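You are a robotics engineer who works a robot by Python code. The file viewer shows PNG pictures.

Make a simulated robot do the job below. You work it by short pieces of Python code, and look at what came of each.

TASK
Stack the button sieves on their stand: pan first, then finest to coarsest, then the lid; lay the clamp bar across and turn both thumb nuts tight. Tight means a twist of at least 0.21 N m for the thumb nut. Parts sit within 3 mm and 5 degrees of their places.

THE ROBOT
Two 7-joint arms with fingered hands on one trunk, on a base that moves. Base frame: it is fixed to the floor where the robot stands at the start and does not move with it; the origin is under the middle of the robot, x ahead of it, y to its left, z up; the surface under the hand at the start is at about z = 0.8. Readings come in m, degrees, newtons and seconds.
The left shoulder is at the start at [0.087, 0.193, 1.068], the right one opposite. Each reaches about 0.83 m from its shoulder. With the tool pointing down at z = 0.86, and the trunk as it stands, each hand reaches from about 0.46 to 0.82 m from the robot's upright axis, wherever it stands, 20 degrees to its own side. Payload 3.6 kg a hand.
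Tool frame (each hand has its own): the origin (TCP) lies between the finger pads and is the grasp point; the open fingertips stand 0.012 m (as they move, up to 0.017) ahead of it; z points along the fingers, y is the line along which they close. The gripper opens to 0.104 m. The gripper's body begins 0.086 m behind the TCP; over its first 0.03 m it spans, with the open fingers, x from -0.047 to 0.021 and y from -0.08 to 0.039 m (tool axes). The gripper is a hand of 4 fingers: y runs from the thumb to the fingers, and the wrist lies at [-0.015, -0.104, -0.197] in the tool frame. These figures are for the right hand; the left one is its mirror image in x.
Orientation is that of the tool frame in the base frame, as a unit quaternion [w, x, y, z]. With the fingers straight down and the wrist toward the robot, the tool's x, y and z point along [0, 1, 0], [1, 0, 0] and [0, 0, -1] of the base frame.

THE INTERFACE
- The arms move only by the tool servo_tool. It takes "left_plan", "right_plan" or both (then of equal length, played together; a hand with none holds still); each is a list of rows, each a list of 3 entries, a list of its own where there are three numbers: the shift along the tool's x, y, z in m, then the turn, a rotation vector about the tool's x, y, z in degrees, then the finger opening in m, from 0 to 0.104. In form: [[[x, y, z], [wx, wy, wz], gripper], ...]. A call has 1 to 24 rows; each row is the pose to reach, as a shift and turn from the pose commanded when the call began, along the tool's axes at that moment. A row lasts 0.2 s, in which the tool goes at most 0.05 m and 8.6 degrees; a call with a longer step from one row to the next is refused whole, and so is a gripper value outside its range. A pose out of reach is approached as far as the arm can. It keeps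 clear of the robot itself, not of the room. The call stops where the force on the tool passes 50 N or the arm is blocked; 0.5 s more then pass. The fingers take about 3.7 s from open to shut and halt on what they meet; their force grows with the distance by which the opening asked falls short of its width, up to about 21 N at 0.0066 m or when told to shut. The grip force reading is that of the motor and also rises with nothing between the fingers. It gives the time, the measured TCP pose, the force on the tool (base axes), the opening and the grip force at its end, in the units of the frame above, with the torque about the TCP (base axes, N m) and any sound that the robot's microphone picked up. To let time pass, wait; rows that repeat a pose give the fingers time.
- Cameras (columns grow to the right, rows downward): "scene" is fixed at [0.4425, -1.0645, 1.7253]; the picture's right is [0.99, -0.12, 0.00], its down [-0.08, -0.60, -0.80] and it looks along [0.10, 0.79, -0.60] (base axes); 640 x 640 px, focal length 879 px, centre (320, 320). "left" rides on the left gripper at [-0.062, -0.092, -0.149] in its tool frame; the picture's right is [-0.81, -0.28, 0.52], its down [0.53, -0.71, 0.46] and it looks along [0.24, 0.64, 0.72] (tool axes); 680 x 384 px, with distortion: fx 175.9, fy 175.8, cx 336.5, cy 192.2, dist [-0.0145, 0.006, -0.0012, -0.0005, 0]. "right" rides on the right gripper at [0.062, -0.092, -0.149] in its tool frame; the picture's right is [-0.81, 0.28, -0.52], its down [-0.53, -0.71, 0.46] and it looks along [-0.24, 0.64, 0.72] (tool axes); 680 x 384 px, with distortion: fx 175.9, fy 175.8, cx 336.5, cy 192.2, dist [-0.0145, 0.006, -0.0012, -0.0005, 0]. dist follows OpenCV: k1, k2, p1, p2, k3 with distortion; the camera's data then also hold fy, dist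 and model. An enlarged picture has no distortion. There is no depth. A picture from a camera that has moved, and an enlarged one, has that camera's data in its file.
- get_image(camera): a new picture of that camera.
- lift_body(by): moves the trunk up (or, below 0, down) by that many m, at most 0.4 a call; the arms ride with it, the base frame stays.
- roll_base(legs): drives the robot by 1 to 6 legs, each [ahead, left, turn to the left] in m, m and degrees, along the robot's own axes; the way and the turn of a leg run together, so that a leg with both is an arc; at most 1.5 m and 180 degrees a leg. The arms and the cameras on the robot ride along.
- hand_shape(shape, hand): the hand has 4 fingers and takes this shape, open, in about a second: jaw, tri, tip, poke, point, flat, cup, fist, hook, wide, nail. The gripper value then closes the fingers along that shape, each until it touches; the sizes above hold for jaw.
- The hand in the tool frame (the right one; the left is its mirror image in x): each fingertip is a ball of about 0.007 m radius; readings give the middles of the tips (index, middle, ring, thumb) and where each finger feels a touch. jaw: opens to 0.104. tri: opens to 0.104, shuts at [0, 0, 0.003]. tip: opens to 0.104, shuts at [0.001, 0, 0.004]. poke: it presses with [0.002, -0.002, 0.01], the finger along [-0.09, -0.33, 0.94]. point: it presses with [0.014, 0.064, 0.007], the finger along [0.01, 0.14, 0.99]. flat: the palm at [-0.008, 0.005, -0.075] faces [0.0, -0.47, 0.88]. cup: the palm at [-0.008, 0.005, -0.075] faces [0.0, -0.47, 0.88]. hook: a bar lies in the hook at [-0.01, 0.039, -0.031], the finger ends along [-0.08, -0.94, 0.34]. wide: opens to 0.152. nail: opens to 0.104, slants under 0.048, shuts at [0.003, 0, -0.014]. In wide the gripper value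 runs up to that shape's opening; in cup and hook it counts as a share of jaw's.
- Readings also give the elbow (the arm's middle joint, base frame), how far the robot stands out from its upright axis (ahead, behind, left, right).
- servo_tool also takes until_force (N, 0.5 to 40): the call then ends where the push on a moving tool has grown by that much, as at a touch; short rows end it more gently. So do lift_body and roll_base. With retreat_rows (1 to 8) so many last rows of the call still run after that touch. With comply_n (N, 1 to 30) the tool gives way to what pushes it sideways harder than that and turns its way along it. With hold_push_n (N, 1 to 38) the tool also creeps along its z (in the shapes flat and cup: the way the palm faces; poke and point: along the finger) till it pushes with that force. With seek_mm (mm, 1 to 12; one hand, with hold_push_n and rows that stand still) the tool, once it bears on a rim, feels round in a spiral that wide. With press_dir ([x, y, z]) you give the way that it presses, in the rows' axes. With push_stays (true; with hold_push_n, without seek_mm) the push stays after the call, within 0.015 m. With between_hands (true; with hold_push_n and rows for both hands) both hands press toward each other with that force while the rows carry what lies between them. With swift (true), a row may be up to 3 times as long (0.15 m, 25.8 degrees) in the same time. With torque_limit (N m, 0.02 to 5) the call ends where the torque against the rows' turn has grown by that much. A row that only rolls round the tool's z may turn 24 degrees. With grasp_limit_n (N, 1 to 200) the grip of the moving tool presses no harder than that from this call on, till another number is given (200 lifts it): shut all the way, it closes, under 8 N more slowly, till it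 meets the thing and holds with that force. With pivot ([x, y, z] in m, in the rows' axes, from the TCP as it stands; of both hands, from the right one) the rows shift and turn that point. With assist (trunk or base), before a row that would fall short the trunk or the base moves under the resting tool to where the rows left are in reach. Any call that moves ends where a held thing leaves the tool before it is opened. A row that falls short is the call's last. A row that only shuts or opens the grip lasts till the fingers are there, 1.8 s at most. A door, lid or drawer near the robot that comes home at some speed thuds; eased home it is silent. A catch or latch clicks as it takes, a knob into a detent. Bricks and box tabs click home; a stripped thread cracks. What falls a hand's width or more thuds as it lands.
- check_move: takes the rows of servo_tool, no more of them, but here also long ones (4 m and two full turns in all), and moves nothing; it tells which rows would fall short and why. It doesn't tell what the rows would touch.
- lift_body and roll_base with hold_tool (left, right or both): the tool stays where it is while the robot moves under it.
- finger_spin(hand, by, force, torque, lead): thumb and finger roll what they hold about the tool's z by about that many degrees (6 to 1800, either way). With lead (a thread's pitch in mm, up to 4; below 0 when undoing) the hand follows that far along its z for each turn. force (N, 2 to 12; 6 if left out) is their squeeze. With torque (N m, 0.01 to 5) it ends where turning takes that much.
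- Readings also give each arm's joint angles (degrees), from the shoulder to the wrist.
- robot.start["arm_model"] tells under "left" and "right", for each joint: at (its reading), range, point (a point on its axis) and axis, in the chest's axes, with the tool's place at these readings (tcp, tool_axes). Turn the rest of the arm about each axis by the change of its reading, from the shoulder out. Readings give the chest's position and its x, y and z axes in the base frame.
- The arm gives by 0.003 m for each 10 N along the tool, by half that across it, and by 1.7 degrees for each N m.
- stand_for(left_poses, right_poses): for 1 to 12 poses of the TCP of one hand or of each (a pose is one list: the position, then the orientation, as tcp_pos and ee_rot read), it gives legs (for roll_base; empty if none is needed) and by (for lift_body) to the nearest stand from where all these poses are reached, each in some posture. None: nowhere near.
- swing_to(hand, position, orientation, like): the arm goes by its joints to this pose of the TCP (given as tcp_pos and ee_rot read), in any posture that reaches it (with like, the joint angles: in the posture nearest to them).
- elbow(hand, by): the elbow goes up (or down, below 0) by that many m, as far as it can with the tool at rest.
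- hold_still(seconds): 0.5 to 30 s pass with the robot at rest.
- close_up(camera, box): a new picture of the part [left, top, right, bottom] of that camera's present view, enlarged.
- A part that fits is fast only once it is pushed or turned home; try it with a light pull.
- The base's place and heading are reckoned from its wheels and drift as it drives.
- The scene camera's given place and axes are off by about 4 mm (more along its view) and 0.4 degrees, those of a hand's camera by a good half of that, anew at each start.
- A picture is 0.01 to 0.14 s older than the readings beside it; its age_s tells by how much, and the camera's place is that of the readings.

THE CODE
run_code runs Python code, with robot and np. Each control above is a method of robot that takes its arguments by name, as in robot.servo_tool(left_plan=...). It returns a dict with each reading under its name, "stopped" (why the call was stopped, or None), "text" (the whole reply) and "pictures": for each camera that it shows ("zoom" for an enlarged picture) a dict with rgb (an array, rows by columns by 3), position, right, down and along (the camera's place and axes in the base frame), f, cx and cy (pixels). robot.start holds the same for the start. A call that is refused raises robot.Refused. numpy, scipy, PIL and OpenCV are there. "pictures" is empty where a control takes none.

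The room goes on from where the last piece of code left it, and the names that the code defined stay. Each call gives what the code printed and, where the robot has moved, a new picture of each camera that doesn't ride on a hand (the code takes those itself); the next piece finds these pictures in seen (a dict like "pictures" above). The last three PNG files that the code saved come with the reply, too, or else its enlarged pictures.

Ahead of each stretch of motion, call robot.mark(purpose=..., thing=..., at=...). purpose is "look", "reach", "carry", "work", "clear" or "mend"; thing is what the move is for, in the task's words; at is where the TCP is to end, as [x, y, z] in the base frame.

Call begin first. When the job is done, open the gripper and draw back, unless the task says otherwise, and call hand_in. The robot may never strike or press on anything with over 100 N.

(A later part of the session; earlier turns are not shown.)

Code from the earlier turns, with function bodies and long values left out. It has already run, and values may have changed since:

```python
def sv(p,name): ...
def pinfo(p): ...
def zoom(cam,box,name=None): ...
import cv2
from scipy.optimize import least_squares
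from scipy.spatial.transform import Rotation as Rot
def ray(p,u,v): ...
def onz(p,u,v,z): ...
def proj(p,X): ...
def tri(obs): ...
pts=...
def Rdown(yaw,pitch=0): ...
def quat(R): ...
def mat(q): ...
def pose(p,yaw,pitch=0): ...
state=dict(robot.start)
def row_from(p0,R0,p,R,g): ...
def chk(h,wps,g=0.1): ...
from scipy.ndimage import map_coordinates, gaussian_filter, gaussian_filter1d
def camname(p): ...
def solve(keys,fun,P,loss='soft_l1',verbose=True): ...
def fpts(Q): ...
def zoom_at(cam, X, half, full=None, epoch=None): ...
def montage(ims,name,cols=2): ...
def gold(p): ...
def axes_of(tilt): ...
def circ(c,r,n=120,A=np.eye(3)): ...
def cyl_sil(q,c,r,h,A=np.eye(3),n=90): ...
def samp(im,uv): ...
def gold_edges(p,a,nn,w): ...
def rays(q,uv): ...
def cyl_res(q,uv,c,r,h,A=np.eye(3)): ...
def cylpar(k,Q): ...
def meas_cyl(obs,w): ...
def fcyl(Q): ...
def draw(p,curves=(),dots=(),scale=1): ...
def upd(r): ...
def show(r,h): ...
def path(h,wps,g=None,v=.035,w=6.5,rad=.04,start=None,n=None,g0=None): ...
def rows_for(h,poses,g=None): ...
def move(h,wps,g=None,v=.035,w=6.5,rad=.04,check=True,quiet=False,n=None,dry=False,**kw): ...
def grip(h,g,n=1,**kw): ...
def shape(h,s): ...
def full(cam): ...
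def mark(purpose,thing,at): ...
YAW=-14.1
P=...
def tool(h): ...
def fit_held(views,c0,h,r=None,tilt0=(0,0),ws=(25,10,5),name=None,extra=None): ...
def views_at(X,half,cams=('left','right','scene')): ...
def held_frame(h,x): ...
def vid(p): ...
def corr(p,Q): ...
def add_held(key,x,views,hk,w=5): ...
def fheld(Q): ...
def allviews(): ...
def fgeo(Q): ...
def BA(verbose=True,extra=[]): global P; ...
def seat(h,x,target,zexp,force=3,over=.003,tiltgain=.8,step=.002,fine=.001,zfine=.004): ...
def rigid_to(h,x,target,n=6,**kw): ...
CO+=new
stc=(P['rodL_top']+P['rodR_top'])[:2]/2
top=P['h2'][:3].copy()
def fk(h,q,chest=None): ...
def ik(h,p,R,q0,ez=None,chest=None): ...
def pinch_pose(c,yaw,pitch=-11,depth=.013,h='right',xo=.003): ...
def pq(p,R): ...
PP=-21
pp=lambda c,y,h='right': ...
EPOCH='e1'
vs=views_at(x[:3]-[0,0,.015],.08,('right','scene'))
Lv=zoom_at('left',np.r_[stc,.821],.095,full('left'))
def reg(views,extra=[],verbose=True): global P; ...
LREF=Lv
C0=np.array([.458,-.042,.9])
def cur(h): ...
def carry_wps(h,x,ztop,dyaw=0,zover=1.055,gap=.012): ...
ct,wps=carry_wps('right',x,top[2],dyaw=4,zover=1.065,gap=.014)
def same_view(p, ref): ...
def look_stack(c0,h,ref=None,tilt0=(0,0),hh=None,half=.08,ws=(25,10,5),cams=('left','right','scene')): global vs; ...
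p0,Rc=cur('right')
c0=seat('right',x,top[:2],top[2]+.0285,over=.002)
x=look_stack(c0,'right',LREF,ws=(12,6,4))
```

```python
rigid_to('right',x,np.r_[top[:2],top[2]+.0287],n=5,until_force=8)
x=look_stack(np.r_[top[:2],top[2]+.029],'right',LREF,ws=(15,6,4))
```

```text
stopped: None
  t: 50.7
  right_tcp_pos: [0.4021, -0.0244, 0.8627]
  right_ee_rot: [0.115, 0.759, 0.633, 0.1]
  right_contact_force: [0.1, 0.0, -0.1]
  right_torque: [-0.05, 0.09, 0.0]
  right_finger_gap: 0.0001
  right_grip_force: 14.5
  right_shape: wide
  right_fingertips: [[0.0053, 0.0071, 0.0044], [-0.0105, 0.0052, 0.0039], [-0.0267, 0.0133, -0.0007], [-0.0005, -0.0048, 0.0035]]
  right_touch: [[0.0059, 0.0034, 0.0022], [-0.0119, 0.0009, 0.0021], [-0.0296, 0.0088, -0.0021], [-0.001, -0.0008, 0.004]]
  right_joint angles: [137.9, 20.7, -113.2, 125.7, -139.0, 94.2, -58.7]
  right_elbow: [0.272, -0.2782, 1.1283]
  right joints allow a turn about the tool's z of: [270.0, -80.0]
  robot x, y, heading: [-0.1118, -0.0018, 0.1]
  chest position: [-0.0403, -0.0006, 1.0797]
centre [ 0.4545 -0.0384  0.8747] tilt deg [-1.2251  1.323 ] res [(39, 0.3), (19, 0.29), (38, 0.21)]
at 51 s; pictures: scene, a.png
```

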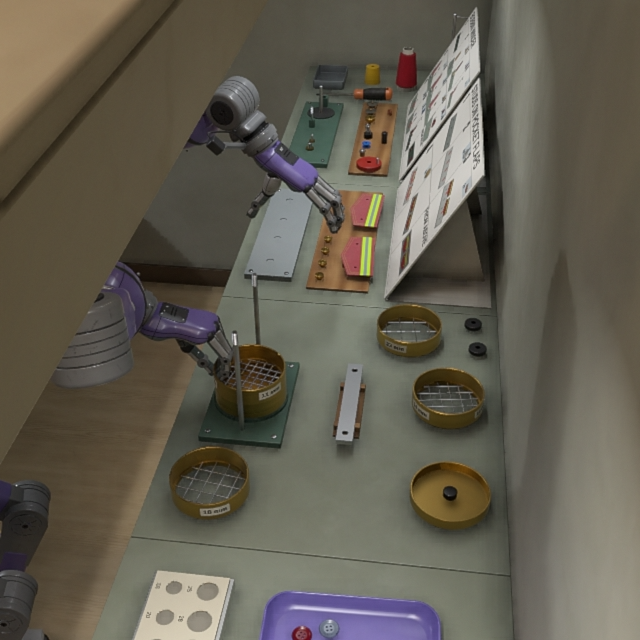

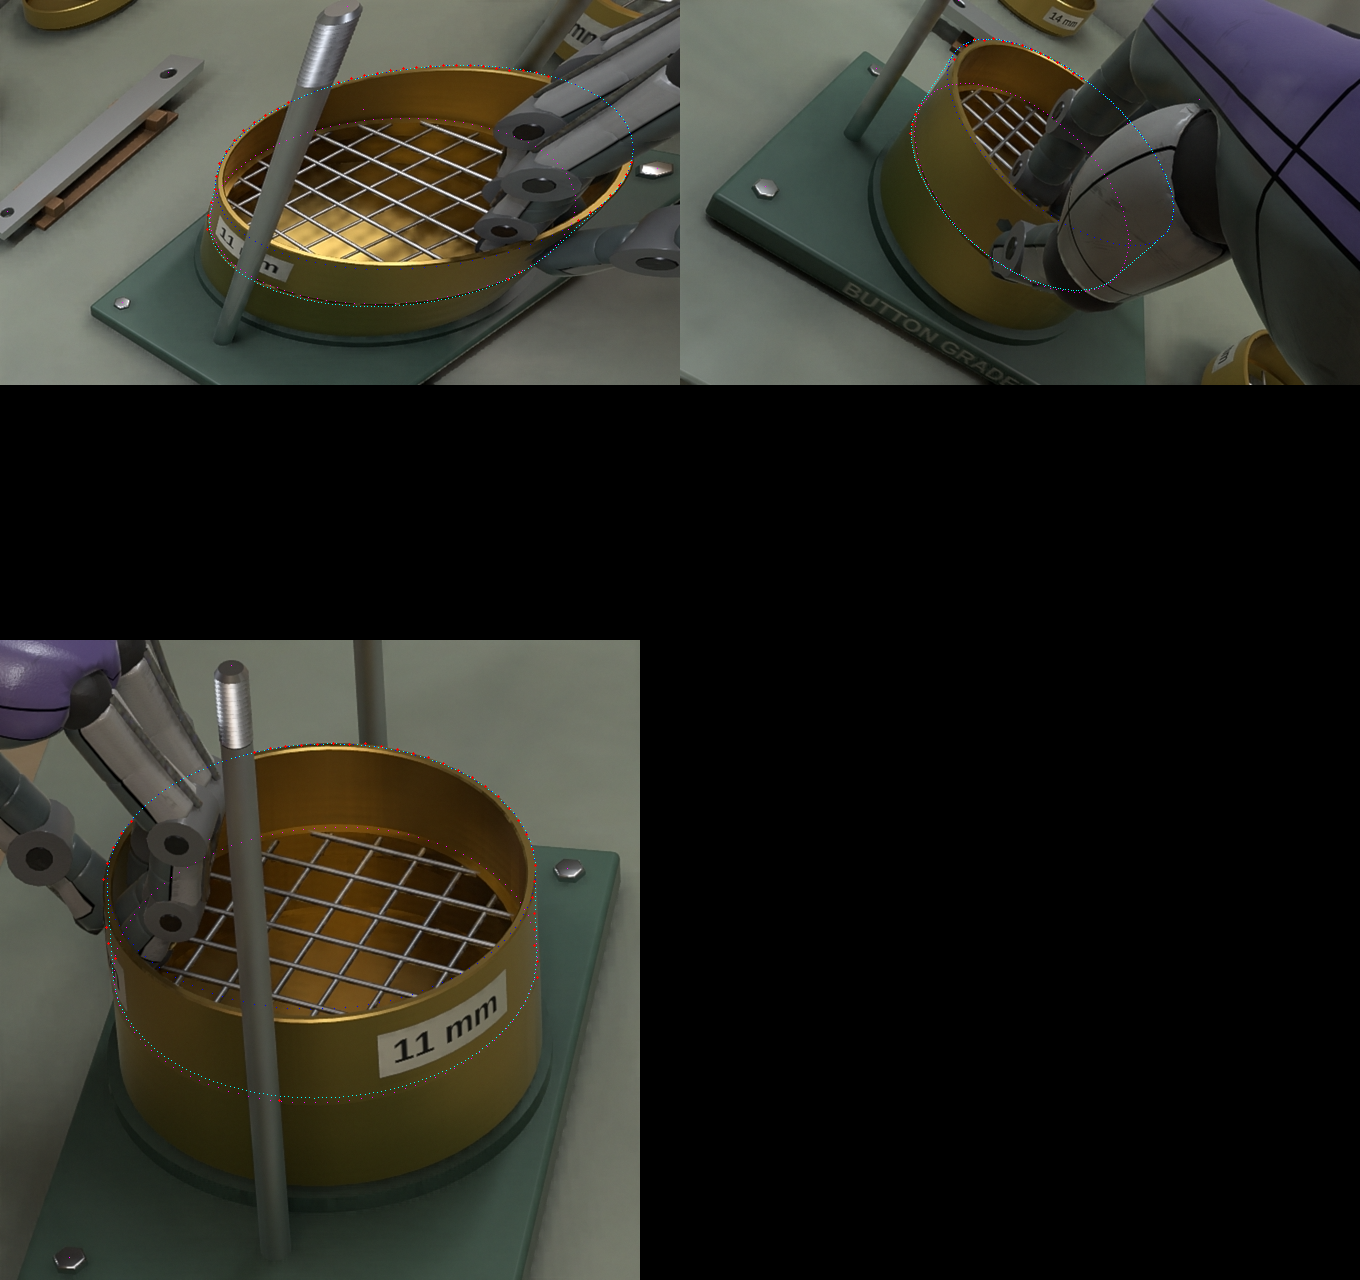

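```python
def lum(p):
    gold(p); return np.log(p['_a'][...,:2].mean(2)+15)
def rim_edges(p,q,c,r,A,w,n=72,sect=.35):
    X=circ(c,r,n,A); Xo=circ(c,r+.001,n,A); a=proj(q,X)
    t=np.roll(a,-1,0)-np.roll(a,1,0); nn=np.c_[t[:,1],-t[:,0]]; nn/=np.linalg.norm(nn,axis=1)[:,None]
    nn*=np.sign(((proj(q,Xo)-a)*nn).sum(1))[:,None]
    v=q['position']-X; v[:,2]=0; v/=np.linalg.norm(v,axis=1)[:,None]
    near=((Xo-X)*v).sum(1)/.001>sect
    L=lum(p); g=gold(p); H,W=L.shape; s=np.arange(-w,w+.01,.25); out=[]
    for x0,n0 in zip(a[near],nn[near]):
        U=x0+s[:,None]*n0
        if U.min()<2 or U[:,0].max()>W-2 or U[:,1].max()>H-2: continue
        gr=-gaussian_filter1d(samp(L,U),2,order=1)*4
        ok=(samp(g,U-1.5*n0)>.3)&(samp(g,U+3*n0)>.3)
        gr=gr*ok; i=gr.argmax()
        if gr[i]>.06 and 0<i<len(s)-1: out.append(U[i])
    return np.array(out).reshape(-1,2)
for p,k,uv in CO:
    q=corr(p,P); c,r,h=cylpar(k,P); e=rim_edges(p,q,c,r,np.eye(3),6)
    if len(e): rr=cyl_res(q,e,c,r,1e-6)*1000; print(p['cam'],k,len(e),np.median(rr).round(2),np.std(rr).round(2))
def segdist(a,b,c,d,n=40):
    A_=a+(b-a)*np.linspace(0,1,n)[:,None]; B_=c+(d-c)*np.linspace(0,1,n)[:,None]
    return np.linalg.norm(A_[:,None]-B_[None],axis=2).min()
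def clearance(h,q):
    p,R,J=fk(h,q); out={}
    cam=p+R@[.062 if h=='right' else -.062,-.092,-.149]
    for k in ('rodL_top','rodR_top'):
        t=P[k]; b=t-[0,0,.18]
        out[k]=np.round([segdist(J[4],J[5]+(J[4]-J[5])*.3,t,b)-.064,segdist(J[5],p+R@[-.012 if h=='right' else .012,-.045,-.12],t,b)-.049,segdist(cam,cam,t,b)-.03],3)
    return out
q0=np.array(state['right_joint angles'])
for pit in (-21,-18):
  for y in (0,10,20,25):
    for ez in (1.02,1.1):
        q,e,el=ik('right',*pinch_pose(np.r_[P['s14'],.835],y,pit),q0,ez=ez); print(pit,y,q,e,el,clearance('right',q))
for y in (15,20,25,30):
    print(y,chk('right',[(cur('right')[0]+[0,0,.17],cur('right')[1]),pinch_pose(np.r_[P['s14'],1.0],y,-20),pinch_pose(np.r_[P['s14'],.835],y,-20)]).split('\n')[0])
```

```text
right pan 22 0.51 0.19
right s11 22 0.3 0.1
right s14 25 0.4 0.28
right s18 13 -0.0 0.06
right s23 25 0.23 0.22
right lid 24 -0.0 0.13
left pan 16 0.44 0.55
left s11 21 0.41 0.2
left s14 19 0.3 0.42
left s23 24 0.22 0.1
left lid 25 0.82 0.38
scene pan 14 0.96 0.08
scene s11 26 0.33 0.26
scene s14 26 0.82 0.37
scene s18 25 0.33 0.37
scene s23 26 0.29 0.39
scene lid 26 0.17 0.34
left pan 18 0.26 0.1
left s14 20 0.74 0.05
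left s23 13 0.82 0.27
right s11 15 0.33 0.15
right s14 17 0.78 0.31
right lid 16 0.65 0.16
-21 0 [ 116.   13.  -94.   48. -143.   39. -116.] 0.0 [ 0.283 -0.237  1.02 ] {'rodL_top': array([0.094, 0.088, 0.07 ]), 'rodR_top': array([-0.021,  0.047,  0.125])}
-21 0 [ 134.    3. -147.   48. -118.   22.  -88.] 0.0 [ 0.289 -0.193  1.094] {'rodL_top': array([0.087, 0.093, 0.074]), 'rodR_top': array([-0.023,  0.048,  0.123])}
-21 10 [ 116.   17.  -94.   48. -131.   29. -134.] 0.0 [ 0.279 -0.258  1.02 ] {'rodL_top': array([0.13 , 0.127, 0.085]), 'rodR_top': array([0.009, 0.055, 0.098])}
-21 10 [ 133.    7. -147.   48. -116.   10.  -98.] 0.0 [ 0.288 -0.215  1.093] {'rodL_top': array([0.121, 0.129, 0.086]), 'rodR_top': array([-0.   ,  0.054,  0.096])}
-21 20 [ 116.   18.  -93.   42. -100.   22. -169.] 0.0 [ 0.278 -0.262  1.02 ] {'rodL_top': array([0.162, 0.166, 0.112]), 'rodR_top': array([0.039, 0.08 , 0.086])}
-21 20 [ 126.   15. -124.   42.  -70.   11. -172.] 0.3 [ 0.285 -0.25   1.059] {'rodL_top': array([0.161, 0.169, 0.115]), 'rodR_top': array([0.038, 0.081, 0.086])}
-21 25 [ 119.   19. -104.   44.  -90.   16. -172.] 10.6 [ 0.278 -0.27   1.034] {'rodL_top': array([0.168, 0.17 , 0.114]), 'rodR_top': array([0.044, 0.08 , 0.078])}
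-21 25 [ 120.   19. -106.   44.  -89.   16. -172.] 10.6 [ 0.279 -0.27   1.036] {'rodL_top': array([0.169, 0.172, 0.117]), 'rodR_top': array([0.045, 0.081, 0.078])}
-18 0 [ 116.   12.  -91.   44. -137.   40. -124.] 0.0 [ 0.284 -0.227  1.02 ] {'rodL_top': array([0.099, 0.099, 0.081]), 'rodR_top': array([-0.015,  0.056,  0.127])}
-18 0 [ 133.    2. -147.   44. -102.   21. -103.] 0.0 [ 0.289 -0.188  1.091] {'rodL_top': array([0.086, 0.096, 0.077]), 'rodR_top': array([-0.021,  0.055,  0.127])}
-18 10 [ 115.   15.  -91.   44. -124.   32. -143.] 0.0 [ 0.281 -0.247  1.02 ] {'rodL_top': array([0.127, 0.127, 0.086]), 'rodR_top': array([0.008, 0.06 , 0.102])}
-18 10 [ 133.    6. -147.   44.  -85.   11. -129.] 0.0 [ 0.289 -0.209  1.09 ] {'rodL_top': array([0.122, 0.132, 0.091]), 'rodR_top': array([0.004, 0.063, 0.102])}
-18 20 [ 119.   16. -100.   39.  -91.   23. -172.] 2.0 [ 0.282 -0.251  1.032] {'rodL_top': array([0.158, 0.165, 0.112]), 'rodR_top': array([0.036, 0.083, 0.09 ])}
-18 20 [ 120.   16. -106.   39.  -86.   21. -172.] 2.1 [ 0.283 -0.25   1.039] {'rodL_top': array([0.161, 0.169, 0.115]), 'rodR_top': array([0.039, 0.084, 0.088])}
-18 25 [ 120.   18. -104.   43.  -90.   20. -172.] 13.7 [ 0.28  -0.264  1.037] {'rodL_top': array([0.163, 0.167, 0.112]), 'rodR_top': array([0.04 , 0.08 , 0.081])}
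-18 25 [ 120.   18. -105.   43.  -89.   20. -172.] 13.7 [ 0.28  -0.264  1.038] {'rodL_top': array([0.163, 0.167, 0.112]), 'rodR_top': array([0.04, 0.08, 0.08])}
15 every row is in reach
20 every row is in reach
25 right hand would fall short: row 2, 3 (row 2: joint 7 at its end (1 is at the shoulder); short by 0.019 m and 2.0 degrees; another posture of the arm reaches the last pose; with assist the robot looks for a place from which the rows are in reach)
30 right hand would fall short: row 2, 3 (row 2: joint 7 at its end (1 is at the shoulder); short by 0.037 m and 5.0 degrees; another posture of the arm reaches the last pose; with assist the robot looks for a place from which the rows are in reach)
at 51 s; pictures: scene
```

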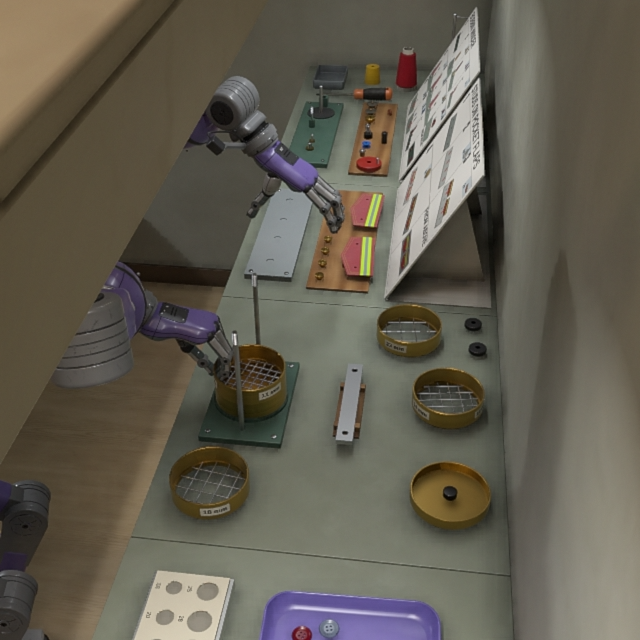

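```python
def fit_held(views,c0,h,r=None,tilt0=(0,0),ws=(25,10,5),name=None,extra=None,level=False):
    x=np.r_[c0,tilt0].astype(float); r=P['Ro'][0] if r is None else r
    qs=[corr(p,P) for p in views]
    for w in ws:
        UV=[gold_edges(p,*cyl_sil(q,x[:3],r,h,axes_of(x[3:]),n=80),w) for p,q in zip(views,qs)]
        RE=[rim_edges(p,q,x[:3],r,axes_of(x[3:]),w+4) if w<=15 else np.zeros((0,2)) for p,q in zip(views,qs)]
        def f(x):
            A=axes_of(x[3:])
            return np.concatenate([cyl_res(q,uv,x[:3],r,h,A)/.0003 for q,uv in zip(qs,UV) if len(uv)]+[(cyl_res(q,uv,x[:3],r,1e-6,A)-.0004)/.0004 for q,uv in zip(qs,RE) if len(uv)]+[np.repeat(x[3:],50)*(3000 if level else 0)])
        x=least_squares(f,x,loss='soft_l1' if w>5 else 'cauchy',x_scale=[1e-3]*3+[1e-2]*2).x
    A=axes_of(x[3:])
    print('centre',x[:3],'bottom',x[:3]-.035*A[:,2],'tilt deg',np.degrees(x[3:]),'res',[(len(uv),len(e),round(float(np.median(abs(cyl_res(q,uv,x[:3],r,h,A))))*1000,2)) for q,uv,e in zip(qs,UV,RE) if len(uv)])
    if name:
        montage([draw(p,[(cyl_sil(q,x[:3],r,h,A,n=300)[0],'cyan'),(proj(q,circ(x[:3],r,120,A)),'blue')]+([(proj(q,extra),'magenta')] if extra is not None else []),[(uv,'red'),(e,'lime')]) for p,q,uv,e in zip(views,qs,UV,RE)],name,2)
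    return x
gp,Rp=pinch_pose(np.r_[P['s14'],P['zs']],19,PP)
p0,Rc=cur('right')
mark('clear','11 mm sieve',np.r_[p0[:2],1.04])
r=grip('right',.028,n=1)
p0,Rc=cur('right')
mark('reach','14 mm sieve',gp)
r=move('right',[(np.r_[p0[:2],1.04],Rc),(np.r_[gp[:2],1.0],Rp),(gp+[0,0,.07],Rp)],rad=.05)
print(clearance('right',state['right_joint angles']))
x=look_stack(np.r_[top[:2],top[2]+.029],'right',LREF,ws=(15,6,4),cams=('left','scene'))
R1=full('right'); v14=zoom_at('right',np.r_[P['s14'],.82],.07,R1)
draw(v14,[(cyl_sil(corr(v14,P),*cylpar('s14',P),n=300)[0],'cyan')]).save('b.png')
sv(full('left'),'c.png')
```

```text
stopped: None
  t: 52.3
  right_tcp_pos: [0.4021, -0.0244, 0.8627]
  right_ee_rot: [0.116, 0.759, 0.633, 0.1]
  right_contact_force: [-0.2, 0.4, -0.9]
  right_mean force: [-0.12, 0.09, -0.09]
  right_torque: [0.04, -0.02, 0.01]
  right_finger_gap: 0.0293
  right_grip_force: 0.1
  right_shape: wide
  right_fingertips: [[0.0053, 0.0204, 0.0047], [-0.0111, 0.0215, 0.0038], [-0.0274, 0.0234, -0.0002], [0.0009, -0.0223, 0.0039]]
  right_joint angles: [137.9, 20.7, -113.2, 125.8, -139.1, 94.2, -58.6]
  right_elbow: [0.272, -0.2782, 1.1283]
  right joints allow a turn about the tool's z of: [270.0, -80.0]
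  robot x, y, heading: [-0.1118, -0.0018, 0.1]
  chest position: [-0.0404, -0.0006, 1.0797]
stopped: None
  t: 56.9
  right_tcp_pos: [0.7021, -0.0997, 0.8938]
  right_ee_rot: [0.108, 0.57, 0.802, 0.146]
  right_contact_force: [-0.9, 0.0, -0.1]
  right_torque: [-0.03, 0.01, -0.03]
  right_finger_gap: 0.0293
  right_grip_force: 0.1
  right_shape: wide
  right_fingertips: [[0.0053, 0.0204, 0.0047], [-0.0111, 0.0215, 0.0038], [-0.0284, 0.0207, -0.0008], [0.0009, -0.0223, 0.0039]]
  right_joint angles: [123.9, 20.4, -96.5, 47.7, -101.1, 27.9, -162.3]
  right_elbow: [0.2784, -0.2717, 1.0617]
  right joints allow a turn about the tool's z of: [0.0, 0.0]
  robot x, y, heading: [-0.1118, -0.0018, 0.1]
  chest position: [-0.0404, -0.0006, 1.0801]
{'rodL_top': array([0.168, 0.167, 0.111]), 'rodR_top': array([0.052, 0.085, 0.086])}
centre [ 0.4546 -0.0393  0.8752] bottom [ 0.4544 -0.039   0.8402] tilt deg [0.3893 0.2559] res [(51, 21, 0.11)]
at 57 s; pictures: scene, a.png, b.png, c.png
```

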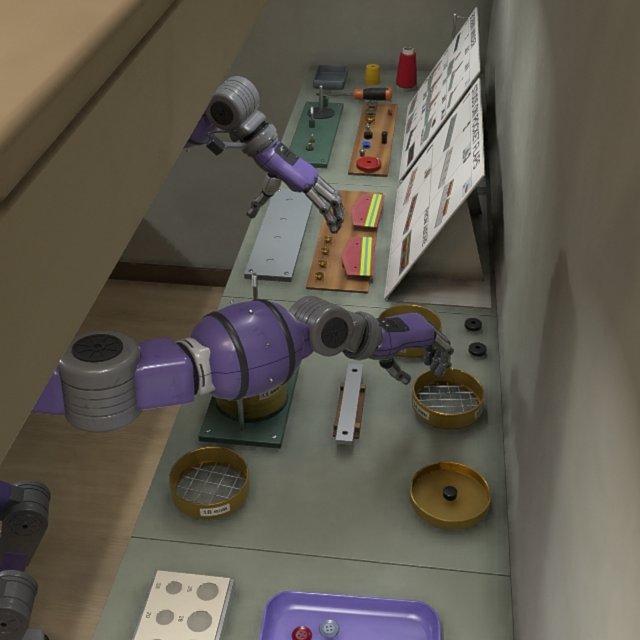

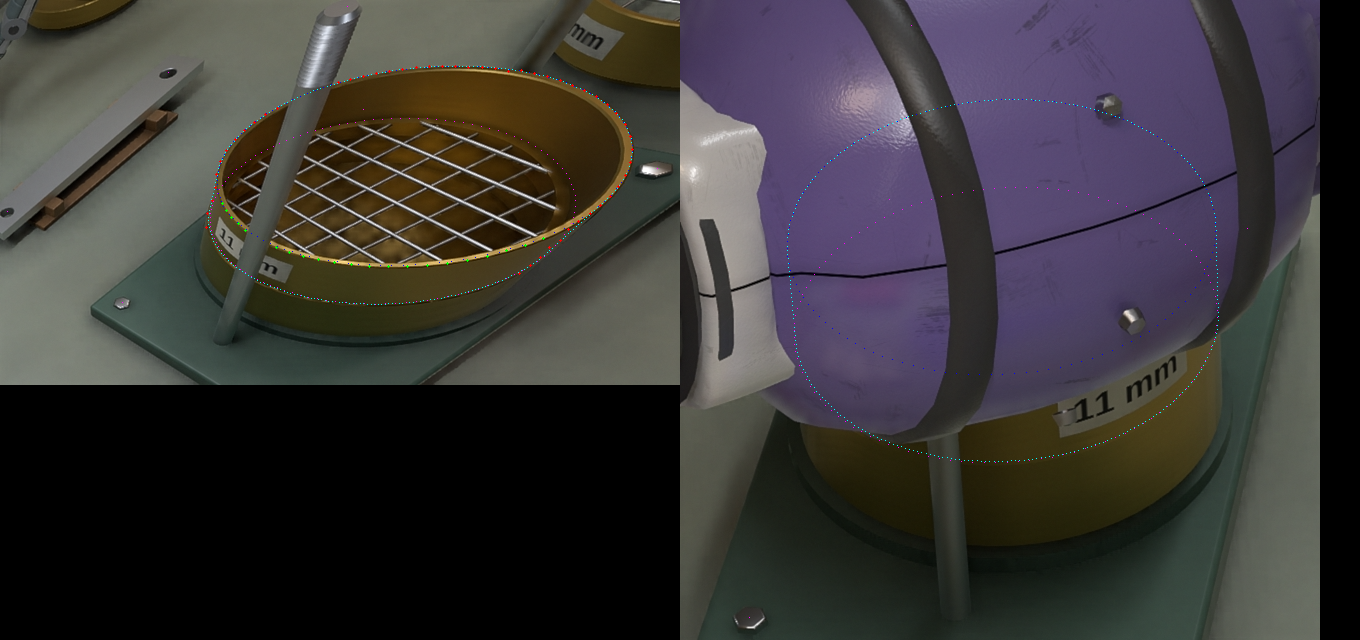

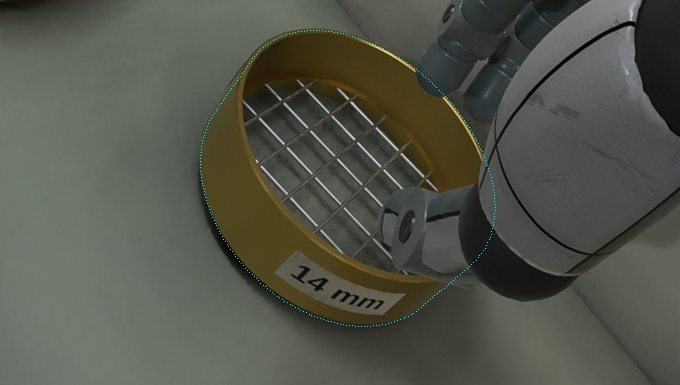

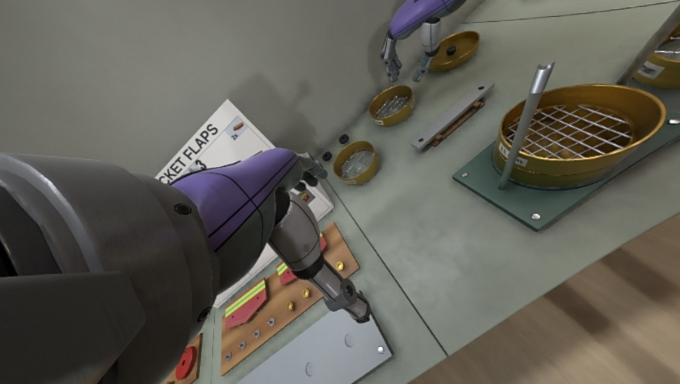

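```python
top=x[:3].copy(); TOPS={'pan':P['h2'][:3].copy(),'s11':top.copy()}
def take(h,k,yaw,name,lift=.03,cams=None):
    global vs
    c=np.r_[P[k],P['zs']]
    gp,Rp=pinch_pose(c,yaw,PP,depth=.012,h=h)
    mark('reach',name,gp)
    r=move(h,[(gp+[0,0,.035],Rp),(gp,Rp)],g=.024,v=.02,quiet=True)
    print(gp,cur(h)[0],state[h+'_contact_force'],clearance(h,state[h+'_joint angles']))
    assert not r['stopped'] and np.linalg.norm(state[h+'_contact_force'])<4
    r=grip(h,0,n=2,grasp_limit_n=15)
    mark('carry',name,pinch_pose(top+[0,0,.0287],YAW,PP,h=h)[0])
    p0,Rc=cur(h)
    r=move(h,[(p0+[0,0,lift],Rc)],v=.015,quiet=True)
    p1,Rc=cur(h); c0=c+(p1-p0)
    vs=views_at(c0-[0,0,.015],.08,cams or (h,'scene'))
    x=fit_held(vs,c0,P['hw'][0],name='a.png',ws=(40,15,10,5))
    print('in tool',Rc.T@(x[:3]-p1))
    return x
x=take('right','s14',19,'14 mm sieve',lift=.04)
ct,wps=carry_wps('right',x,top[2],dyaw=-29,zover=1.065,gap=.006)
move('right',wps,rad=.03,dry=True)
```

```text
[ 0.7016 -0.1008  0.8226] [ 0.7017 -0.1013  0.8223] [-0.1, 0.1, 0.1] {'rodL_top': array([0.16 , 0.165, 0.111]), 'rodR_top': array([0.037, 0.079, 0.087])}
stopped: None
  t: 60.3
  right_tcp_pos: [0.7025, -0.1004, 0.8221]
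  right_ee_rot: [0.105, 0.571, 0.8, 0.15]
  right_contact_force: [0.0, -0.9, -0.4]
  right_mean force: [-0.06, -0.08, 0.15]
  right_torque: [-0.02, 0.07, 0.0]
  right_finger_gap: 0.0001
  right_grip_force: 15.1
  right_shape: wide
  right_fingertips: [[0.0068, 0.0044, 0.0043], [-0.0104, 0.0027, 0.0051], [-0.0281, 0.0098, 0.0004], [0.0, -0.0086, 0.0034]]
  right_touch: [[0.0085, 0.0002, 0.0031], [-0.0108, -0.0021, 0.0029], [-0.0296, 0.0046, -0.002], [-0.0005, -0.0045, 0.0034]]
  right_joint angles: [116.5, 17.5, -96.2, 41.4, -100.6, 21.1, -165.8]
  right_elbow: [0.2785, -0.2592, 1.0241]
  right joints allow a turn about the tool's z of: [0.0, 0.0]
  robot x, y, heading: [-0.1118, -0.0018, 0.1]
  chest position: [-0.0403, -0.0006, 1.08]
centre [ 0.7512 -0.0866  0.8765] bottom [ 0.7532 -0.0859  0.8416] tilt deg [ 1.0904 -3.3273] res [(40, 14, 0.27), (61, 25, 0.23)]
in tool [-0.0017  0.0541  0.0016]
21 right hand would fall short: row 5, 6 (row 5: joint 7 at its end (1 is at the shoulder); short by 0.004 m and 0.0 degrees; another posture of the arm reaches the last pose; with assist the robot looks for a place from which the rows are in reach)
at 62 s; pictures: scene, a.png
```

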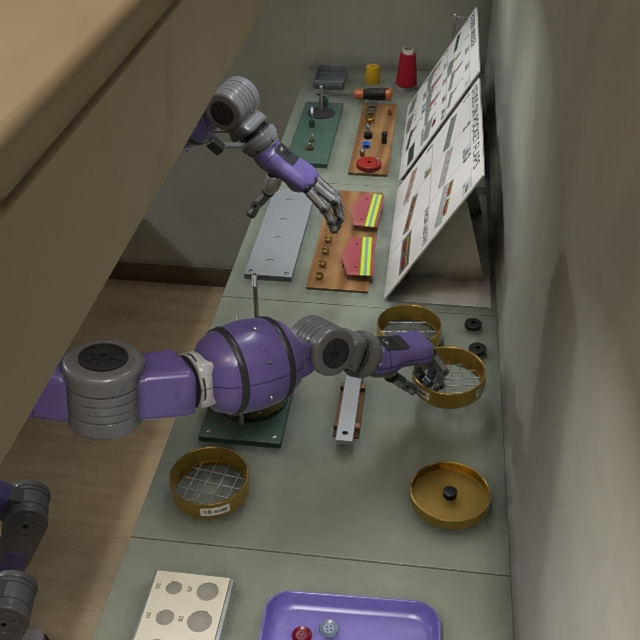

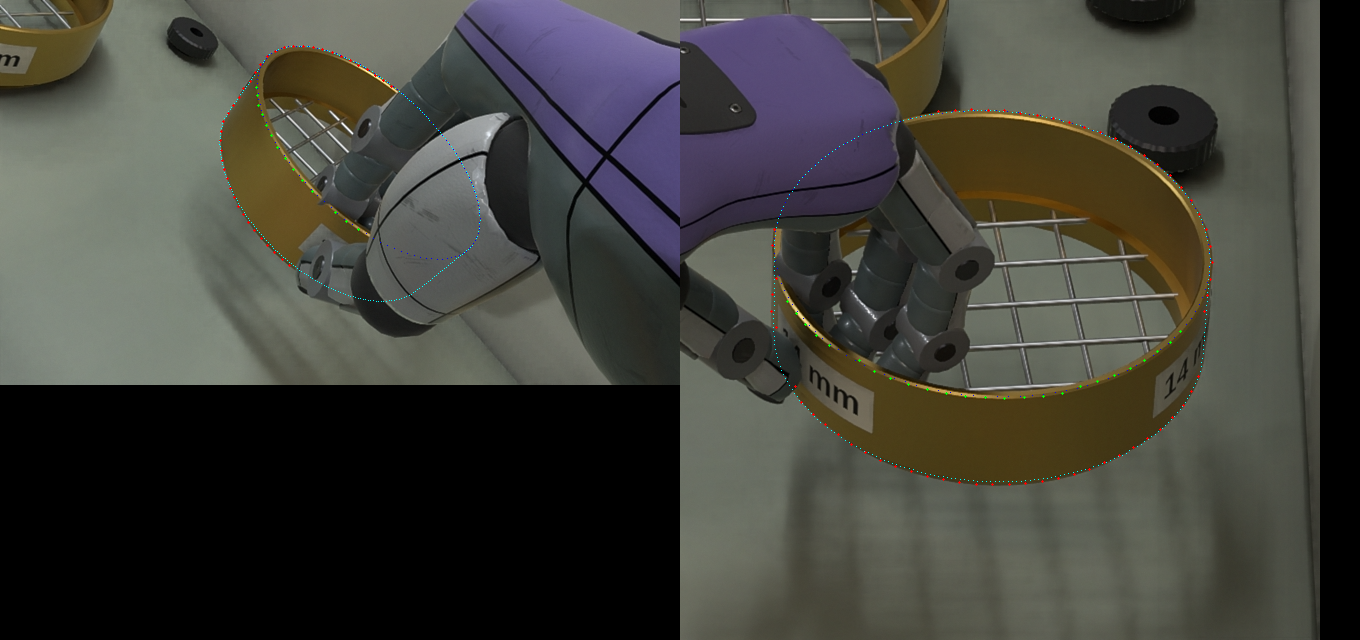

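```python
RZ=lambda d:Rot.from_euler('z',d,degrees=True).as_matrix()
x2=x.copy(); x2[3:]*=.7
ct,Rl=held_frame('right',x2)
def at(c,R): return (np.array(c)-R@ct,R)
wps=[at(np.r_[x[:2]-[.005,0],.97],Rl),at([.67,-.075,1.06],RZ(-10)@Rl),at(np.r_[top[:2],1.06],RZ(-29)@Rl),at(top+[0,0,.035+.009],RZ(-29)@Rl)]
mark('carry','14 mm sieve',wps[-1][0]-[0,0,.016])
r=move('right',wps,rad=.03)
p0,Rc=cur('right'); c0=p0+Rc@ct; print(c0,top)
x=look_stack(c0,'right',LREF,ws=(25,12,8,5))
print('in tool',Rc.T@(x[:3]-p0))
```

```text
stopped: None
  t: 65.9
  right_tcp_pos: [0.4049, -0.0299, 0.9045]
  right_ee_rot: [0.121, 0.755, 0.636, 0.104]
  right_contact_force: [-0.6, -0.2, -1.6]
  right_torque: [0.01, 0.05, 0.02]
  right_finger_gap: 0.0001
  right_grip_force: 15.0
  right_shape: wide
  right_fingertips: [[0.0068, 0.0044, 0.0043], [-0.0103, 0.0043, 0.0032], [-0.0267, 0.0097, 0.0], [0.0016, -0.0079, 0.0019]]
  right_touch: [[0.0091, 0.0002, 0.0031], [-0.0104, -0.0011, 0.0022], [-0.029, 0.0056, -0.0016], [0.0011, -0.0052, 0.0042]]
  right_joint angles: [143.7, 23.0, -110.3, 127.5, -133.9, 93.6, -62.0]
  right_elbow: [0.264, -0.2908, 1.1609]
  right joints allow a turn about the tool's z of: [270.0, -80.0]
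  robot x, y, heading: [-0.1118, -0.0018, 0.1]
  chest position: [-0.0402, -0.0006, 1.0793]
[ 0.4549 -0.0409  0.92  ] [ 0.4546 -0.0393  0.8752]
centre [ 0.4537 -0.0411  0.9188] bottom [ 0.4535 -0.0411  0.8838] tilt deg [0.0141 0.2528] res [(38, 18, 0.34), (23, 9, 1.24), (49, 13, 0.23)]
in tool [-0.0022  0.0527  0.0023]
at 66 s; pictures: scene, a.png
```

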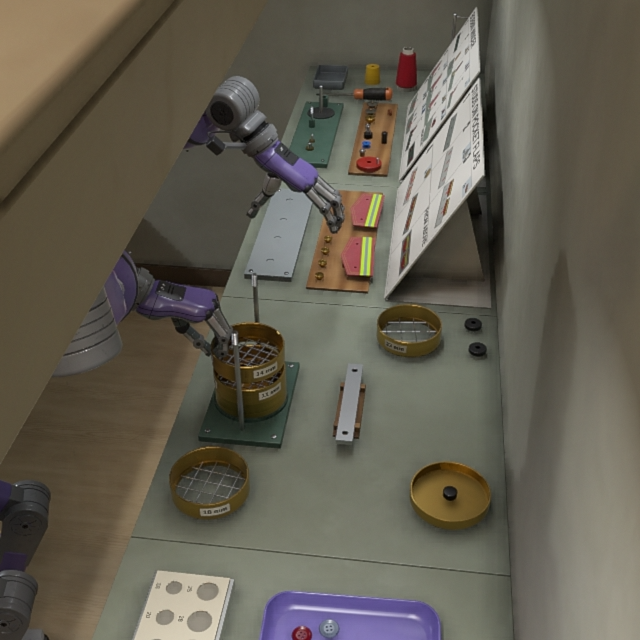

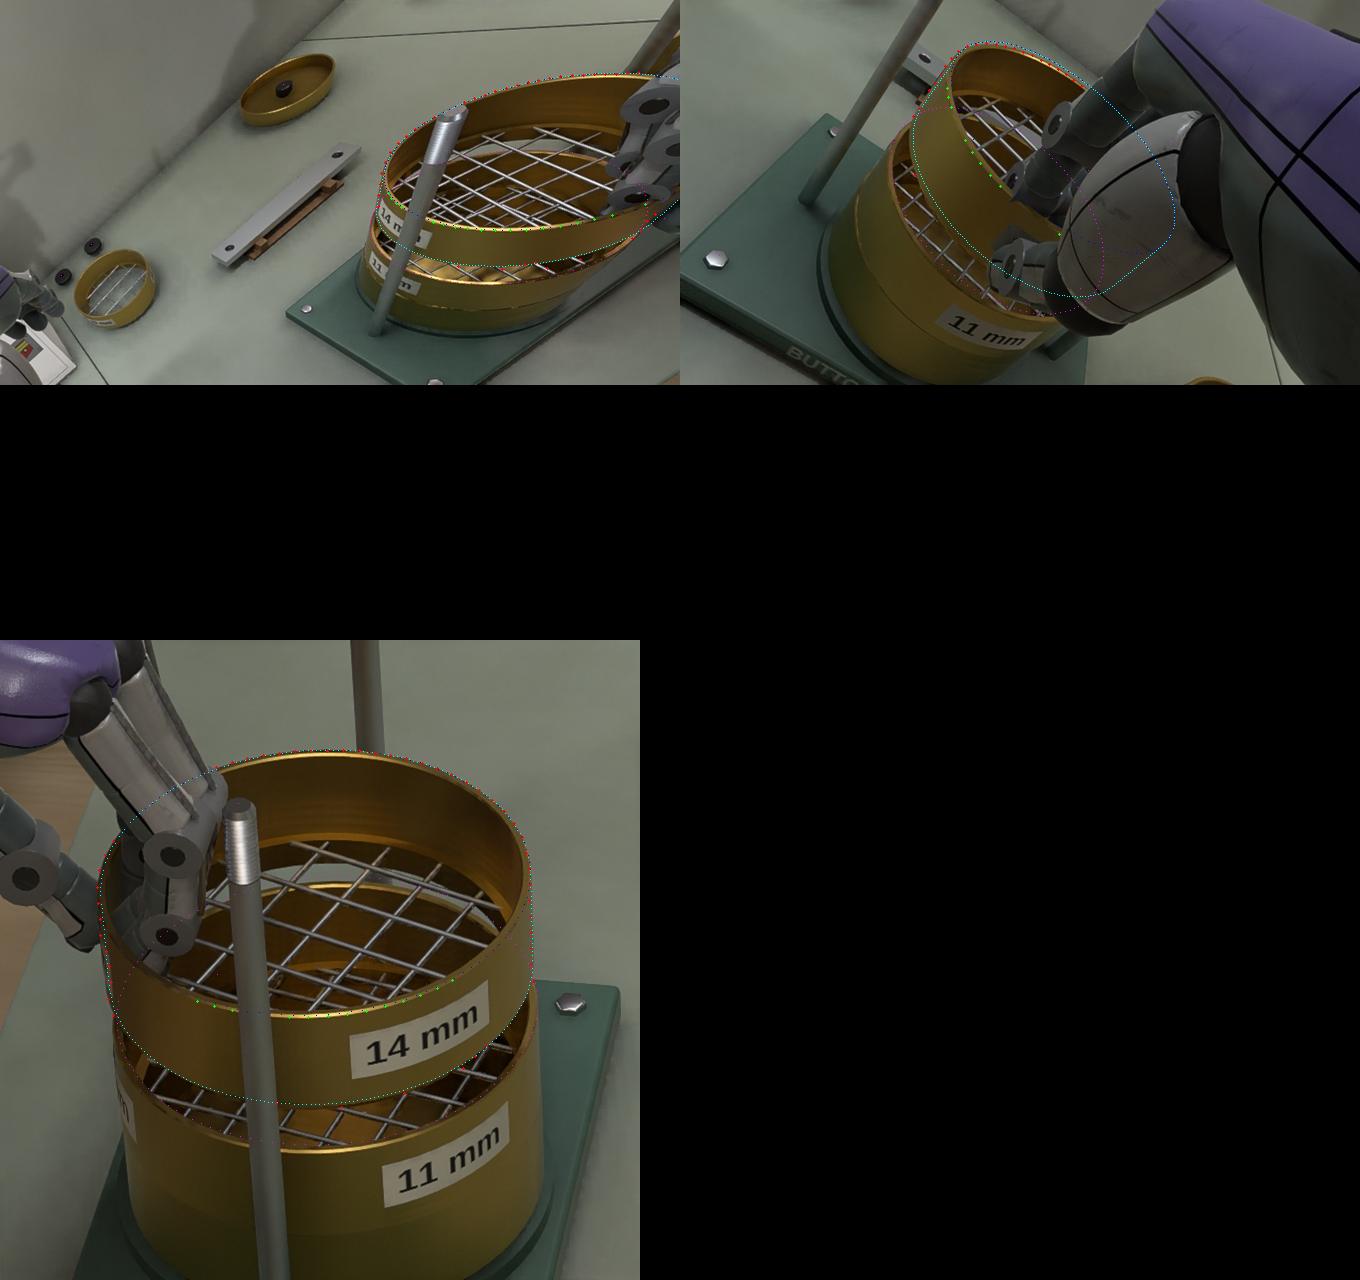

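```python
def fit_rim(views,c0,ws=(12,6),name=None,h=None):
    c=np.array(c0,float); r=P['Ro'][0]; qs=[corr(p,P) for p in views]; h=P['hw'][0]
    for w in ws:
        RE=[rim_edges(p,q,c,r,np.eye(3),w,n=120,sect=.15) for p,q in zip(views,qs)]
        UV=[]
        for p,q in zip(views,qs):
            v=(c-q['position'])[:2]; d=np.linalg.norm(v); v/=d; t=np.array([-v[1],v[0]]); s=r/d; aa=[];nn=[]
            for sg in (-1,1):
                n=np.r_[sg*t*np.sqrt(1-s*s)-v*s,0]
                X=np.array([c+n*r-[0,0,z] for z in np.linspace(.003,.024,8)]); a=proj(q,X); e=a[-1]-a[0]; e/=np.linalg.norm(e); m=np.array([e[1],-e[0]])
                m*=np.sign((proj(q,X[0]+n*.001)[0]-a[0])@m); aa.append(a); nn.append(np.tile(m,(8,1)))
            UV.append(gold_edges(p,np.vstack(aa),np.vstack(nn),w))
        f=lambda c:np.concatenate([cyl_res(q,uv,c,r,h)/.0003 for q,uv in zip(qs,UV) if len(uv)]+[(cyl_res(q,uv,c,r,1e-6)-.0004)/.0004 for q,uv in zip(qs,RE) if len(uv)])
        c=least_squares(f,c,loss='soft_l1' if w>6 else 'cauchy',x_scale=1e-3).x
    print('rim',c,[(len(a),len(b),round(float(np.median(cyl_res(q,b,c,r,1e-6)))*1000,2) if len(b) else None) for q,a,b in zip(qs,UV,RE)])
    if name: montage([draw(p,[(proj(q,circ(c,r)),'magenta')],[(uv,'red'),(e,'lime')]) for p,q,uv,e in zip(views,qs,UV,RE)],name,2)
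    return c
t2=fit_rim([vs[0],vs[2]],top,name='b.png')
x=fit_held([vs[0],vs[2]],x[:3],.028,tilt0=x[3:],ws=(8,5))
xr=fit_held([vs[1]],x[:3],.028,tilt0=x[3:],ws=(8,5),level=True); tr=fit_rim([vs[1]],t2); print(xr[:3]-tr,x[:3]-t2)
```

```text
rim [ 0.4543 -0.0404  0.8742] [(16, 34, 0.35), (15, 22, 0.41)]
centre [ 0.4537 -0.0412  0.9189] bottom [ 0.4535 -0.0412  0.8839] tilt deg [0.0109 0.2805] res [(36, 18, 0.29), (45, 14, 0.21)]
centre [ 0.4558 -0.0406  0.9156] bottom [ 0.4558 -0.0406  0.8806] tilt deg [0. 0.] res [(26, 8, 0.17)]
rim [ 0.4529 -0.0391  0.8742] [(12, 31, 0.4)]
[ 0.0029 -0.0015  0.0415] [-0.0006 -0.0008  0.0447]
at 66 s; pictures: b.png
```

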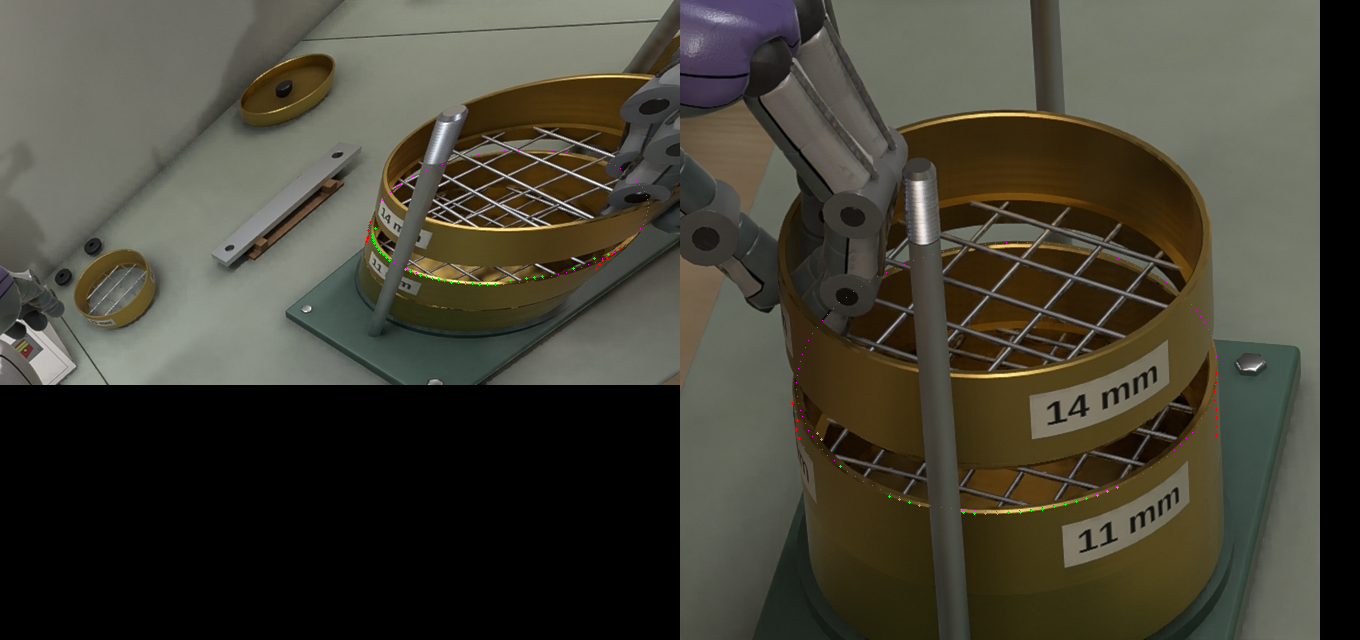

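```python
top=t2.copy(); TOPS['s11']=top.copy(); P['hw']=np.array([.028])
c0=seat('right',x,top[:2],top[2]+.028,over=.0005,tiltgain=0,zfine=.003)
x=look_stack(c0,'right',LREF,ws=(15,8,5),cams=('left','scene'))
```

```text
stopped: None
  t: 68.4
  right_tcp_pos: [0.4048, -0.027, 0.8894]
  right_ee_rot: [0.122, 0.754, 0.636, 0.105]
  right_contact_force: [0.5, -0.1, -0.6]
  right_torque: [0.03, 0.07, 0.01]
  right_finger_gap: 0.0001
  right_grip_force: 14.9
  right_shape: wide
  right_fingertips: [[0.0074, 0.0034, 0.0043], [-0.0103, 0.0043, 0.0032], [-0.0267, 0.0096, -0.0012], [0.0016, -0.0079, 0.0019]]
  right_touch: [[0.0096, -0.0009, 0.0029], [-0.0112, -0.0011, 0.0021], [-0.0292, 0.0044, -0.0021], [0.0009, -0.0038, 0.0047]]
  right_joint angles: [141.6, 21.9, -111.8, 126.8, -136.3, 93.6, -60.5]
  right_elbow: [0.2675, -0.2839, 1.1462]
  right joints allow a turn about the tool's z of: [270.0, -80.0]
  robot x, y, heading: [-0.1118, -0.0018, 0.1]
  chest position: [-0.0402, -0.0006, 1.0794]
part by hand [ 0.4536 -0.0382  0.904 ]
centre [ 0.4548 -0.0389  0.9022] bottom [ 0.4547 -0.0388  0.8672] tilt deg [0.1992 0.1406] res [(35, 17, 0.37), (40, 14, 0.11)]
at 68 s; pictures: scene, a.png
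```

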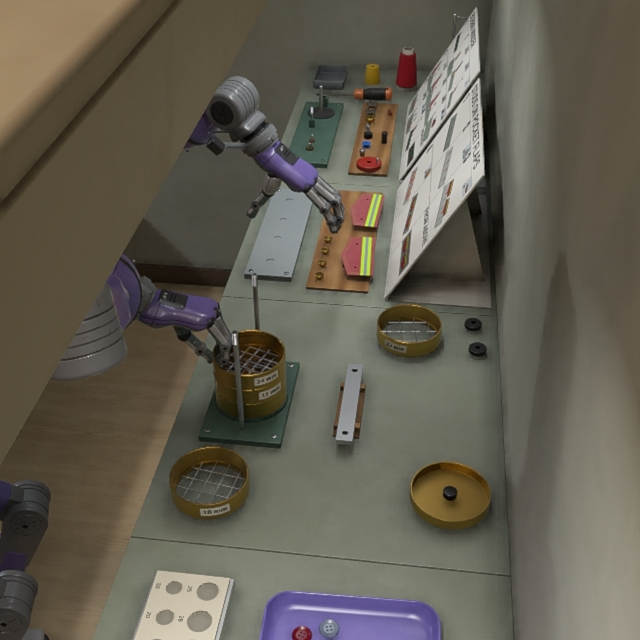

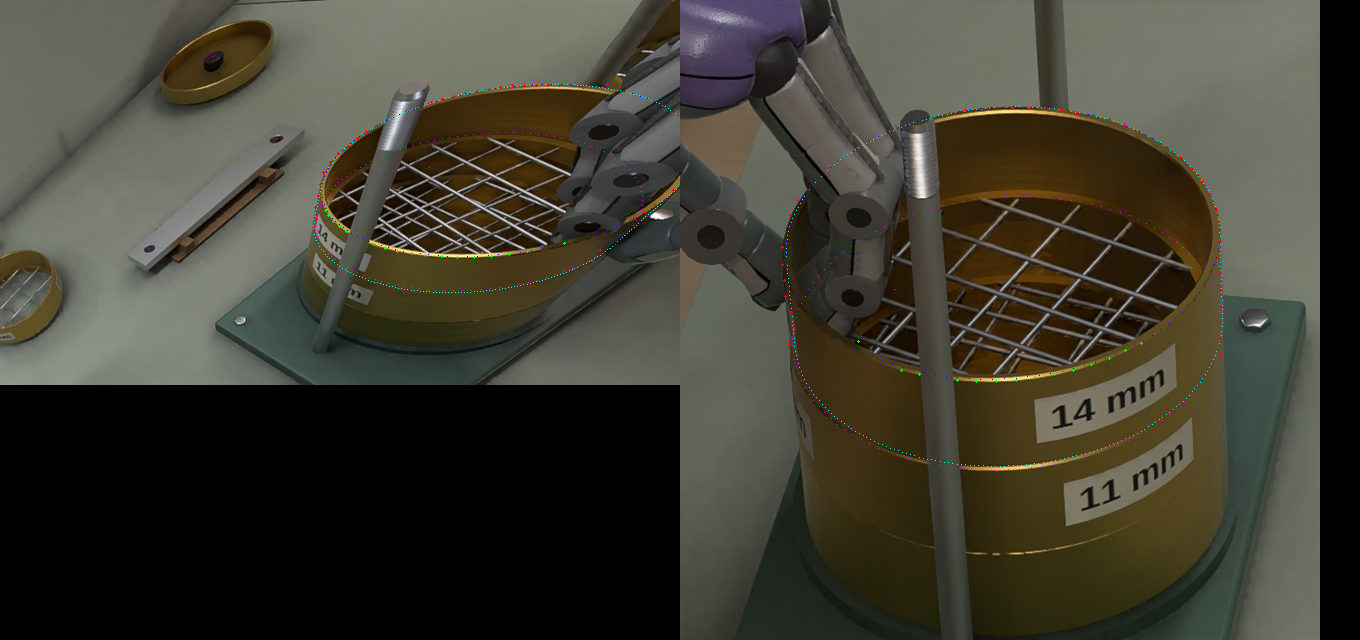

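```python
p0,Rc=cur('right')
q0=np.array(state['right_joint angles'])
for pit in (-19,):
  for y in (-25,-35,-45,-55,-65):
    gp,Rp=pinch_pose(np.r_[P['s18'],P['zs']],y,pit,depth=.012)
    wps=[(p0+[-.003,0,.06],Rc),(np.r_[gp[:2],.95],Rp),(gp,Rp),(np.r_[gp[:2],1.045],Rp),(np.r_[p0[:2],1.045],Rc),(p0+[0,0,.03],Rc)]
    print(pit,y,chk('right',wps,g=0).split('\n')[0]); 
    q,e,el=ik('right',gp,Rp,q0); print('    ',q,e,el,clearance('right',q))
```

```text
-19 -25 right hand would fall short: row 2, 3, 4 (row 2: joint 4 at its end (1 is at the shoulder); short by 0.049 m and 4.0 degrees; another posture of the arm reaches the last pose; with assist the robot looks for a place from which the rows are in reach)
     [ 106.   52.  -95.  144. -164.  113.  -71.] 5.6 [ 0.181 -0.42   0.996] {'rodL_top': array([0.29 , 0.235, 0.215]), 'rodR_top': array([0.191, 0.13 , 0.158])}
-19 -35 every row is in reach
     [ 134.   37. -123.  140. -142.  111.  -40.] 0.0 [ 0.239 -0.362  1.096] {'rodL_top': array([0.25 , 0.217, 0.188]), 'rodR_top': array([0.161, 0.12 , 0.146])}
-19 -45 every row is in reach
     [ 133.   31. -120.  134. -132.  115.  -32.] 0.0 [ 0.256 -0.333  1.096] {'rodL_top': array([0.218, 0.196, 0.157]), 'rodR_top': array([0.136, 0.106, 0.129])}
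-19 -55 every row is in reach
     [ 135.   25. -120.  126. -120.  115.  -25.] 0.0 [ 0.267 -0.303  1.107] {'rodL_top': array([0.182, 0.171, 0.121]), 'rodR_top': array([0.109, 0.087, 0.108])}
-19 -65 right hand would fall short: row 4 (row 4: joint 1, 6 at its end (1 is at the shoulder); short by 0.006 m and 0.0 degrees; another posture of the arm reaches the last pose; with assist the robot looks for a place from which the rows are in reach)
     [ 136.   21. -120.  117. -111.  115.  -20.] 0.0 [ 0.274 -0.28   1.112] {'rodL_top': array([0.147, 0.14 , 0.083]), 'rodR_top': array([0.082, 0.064, 0.083])}
at 68 s; pictures: scene
```

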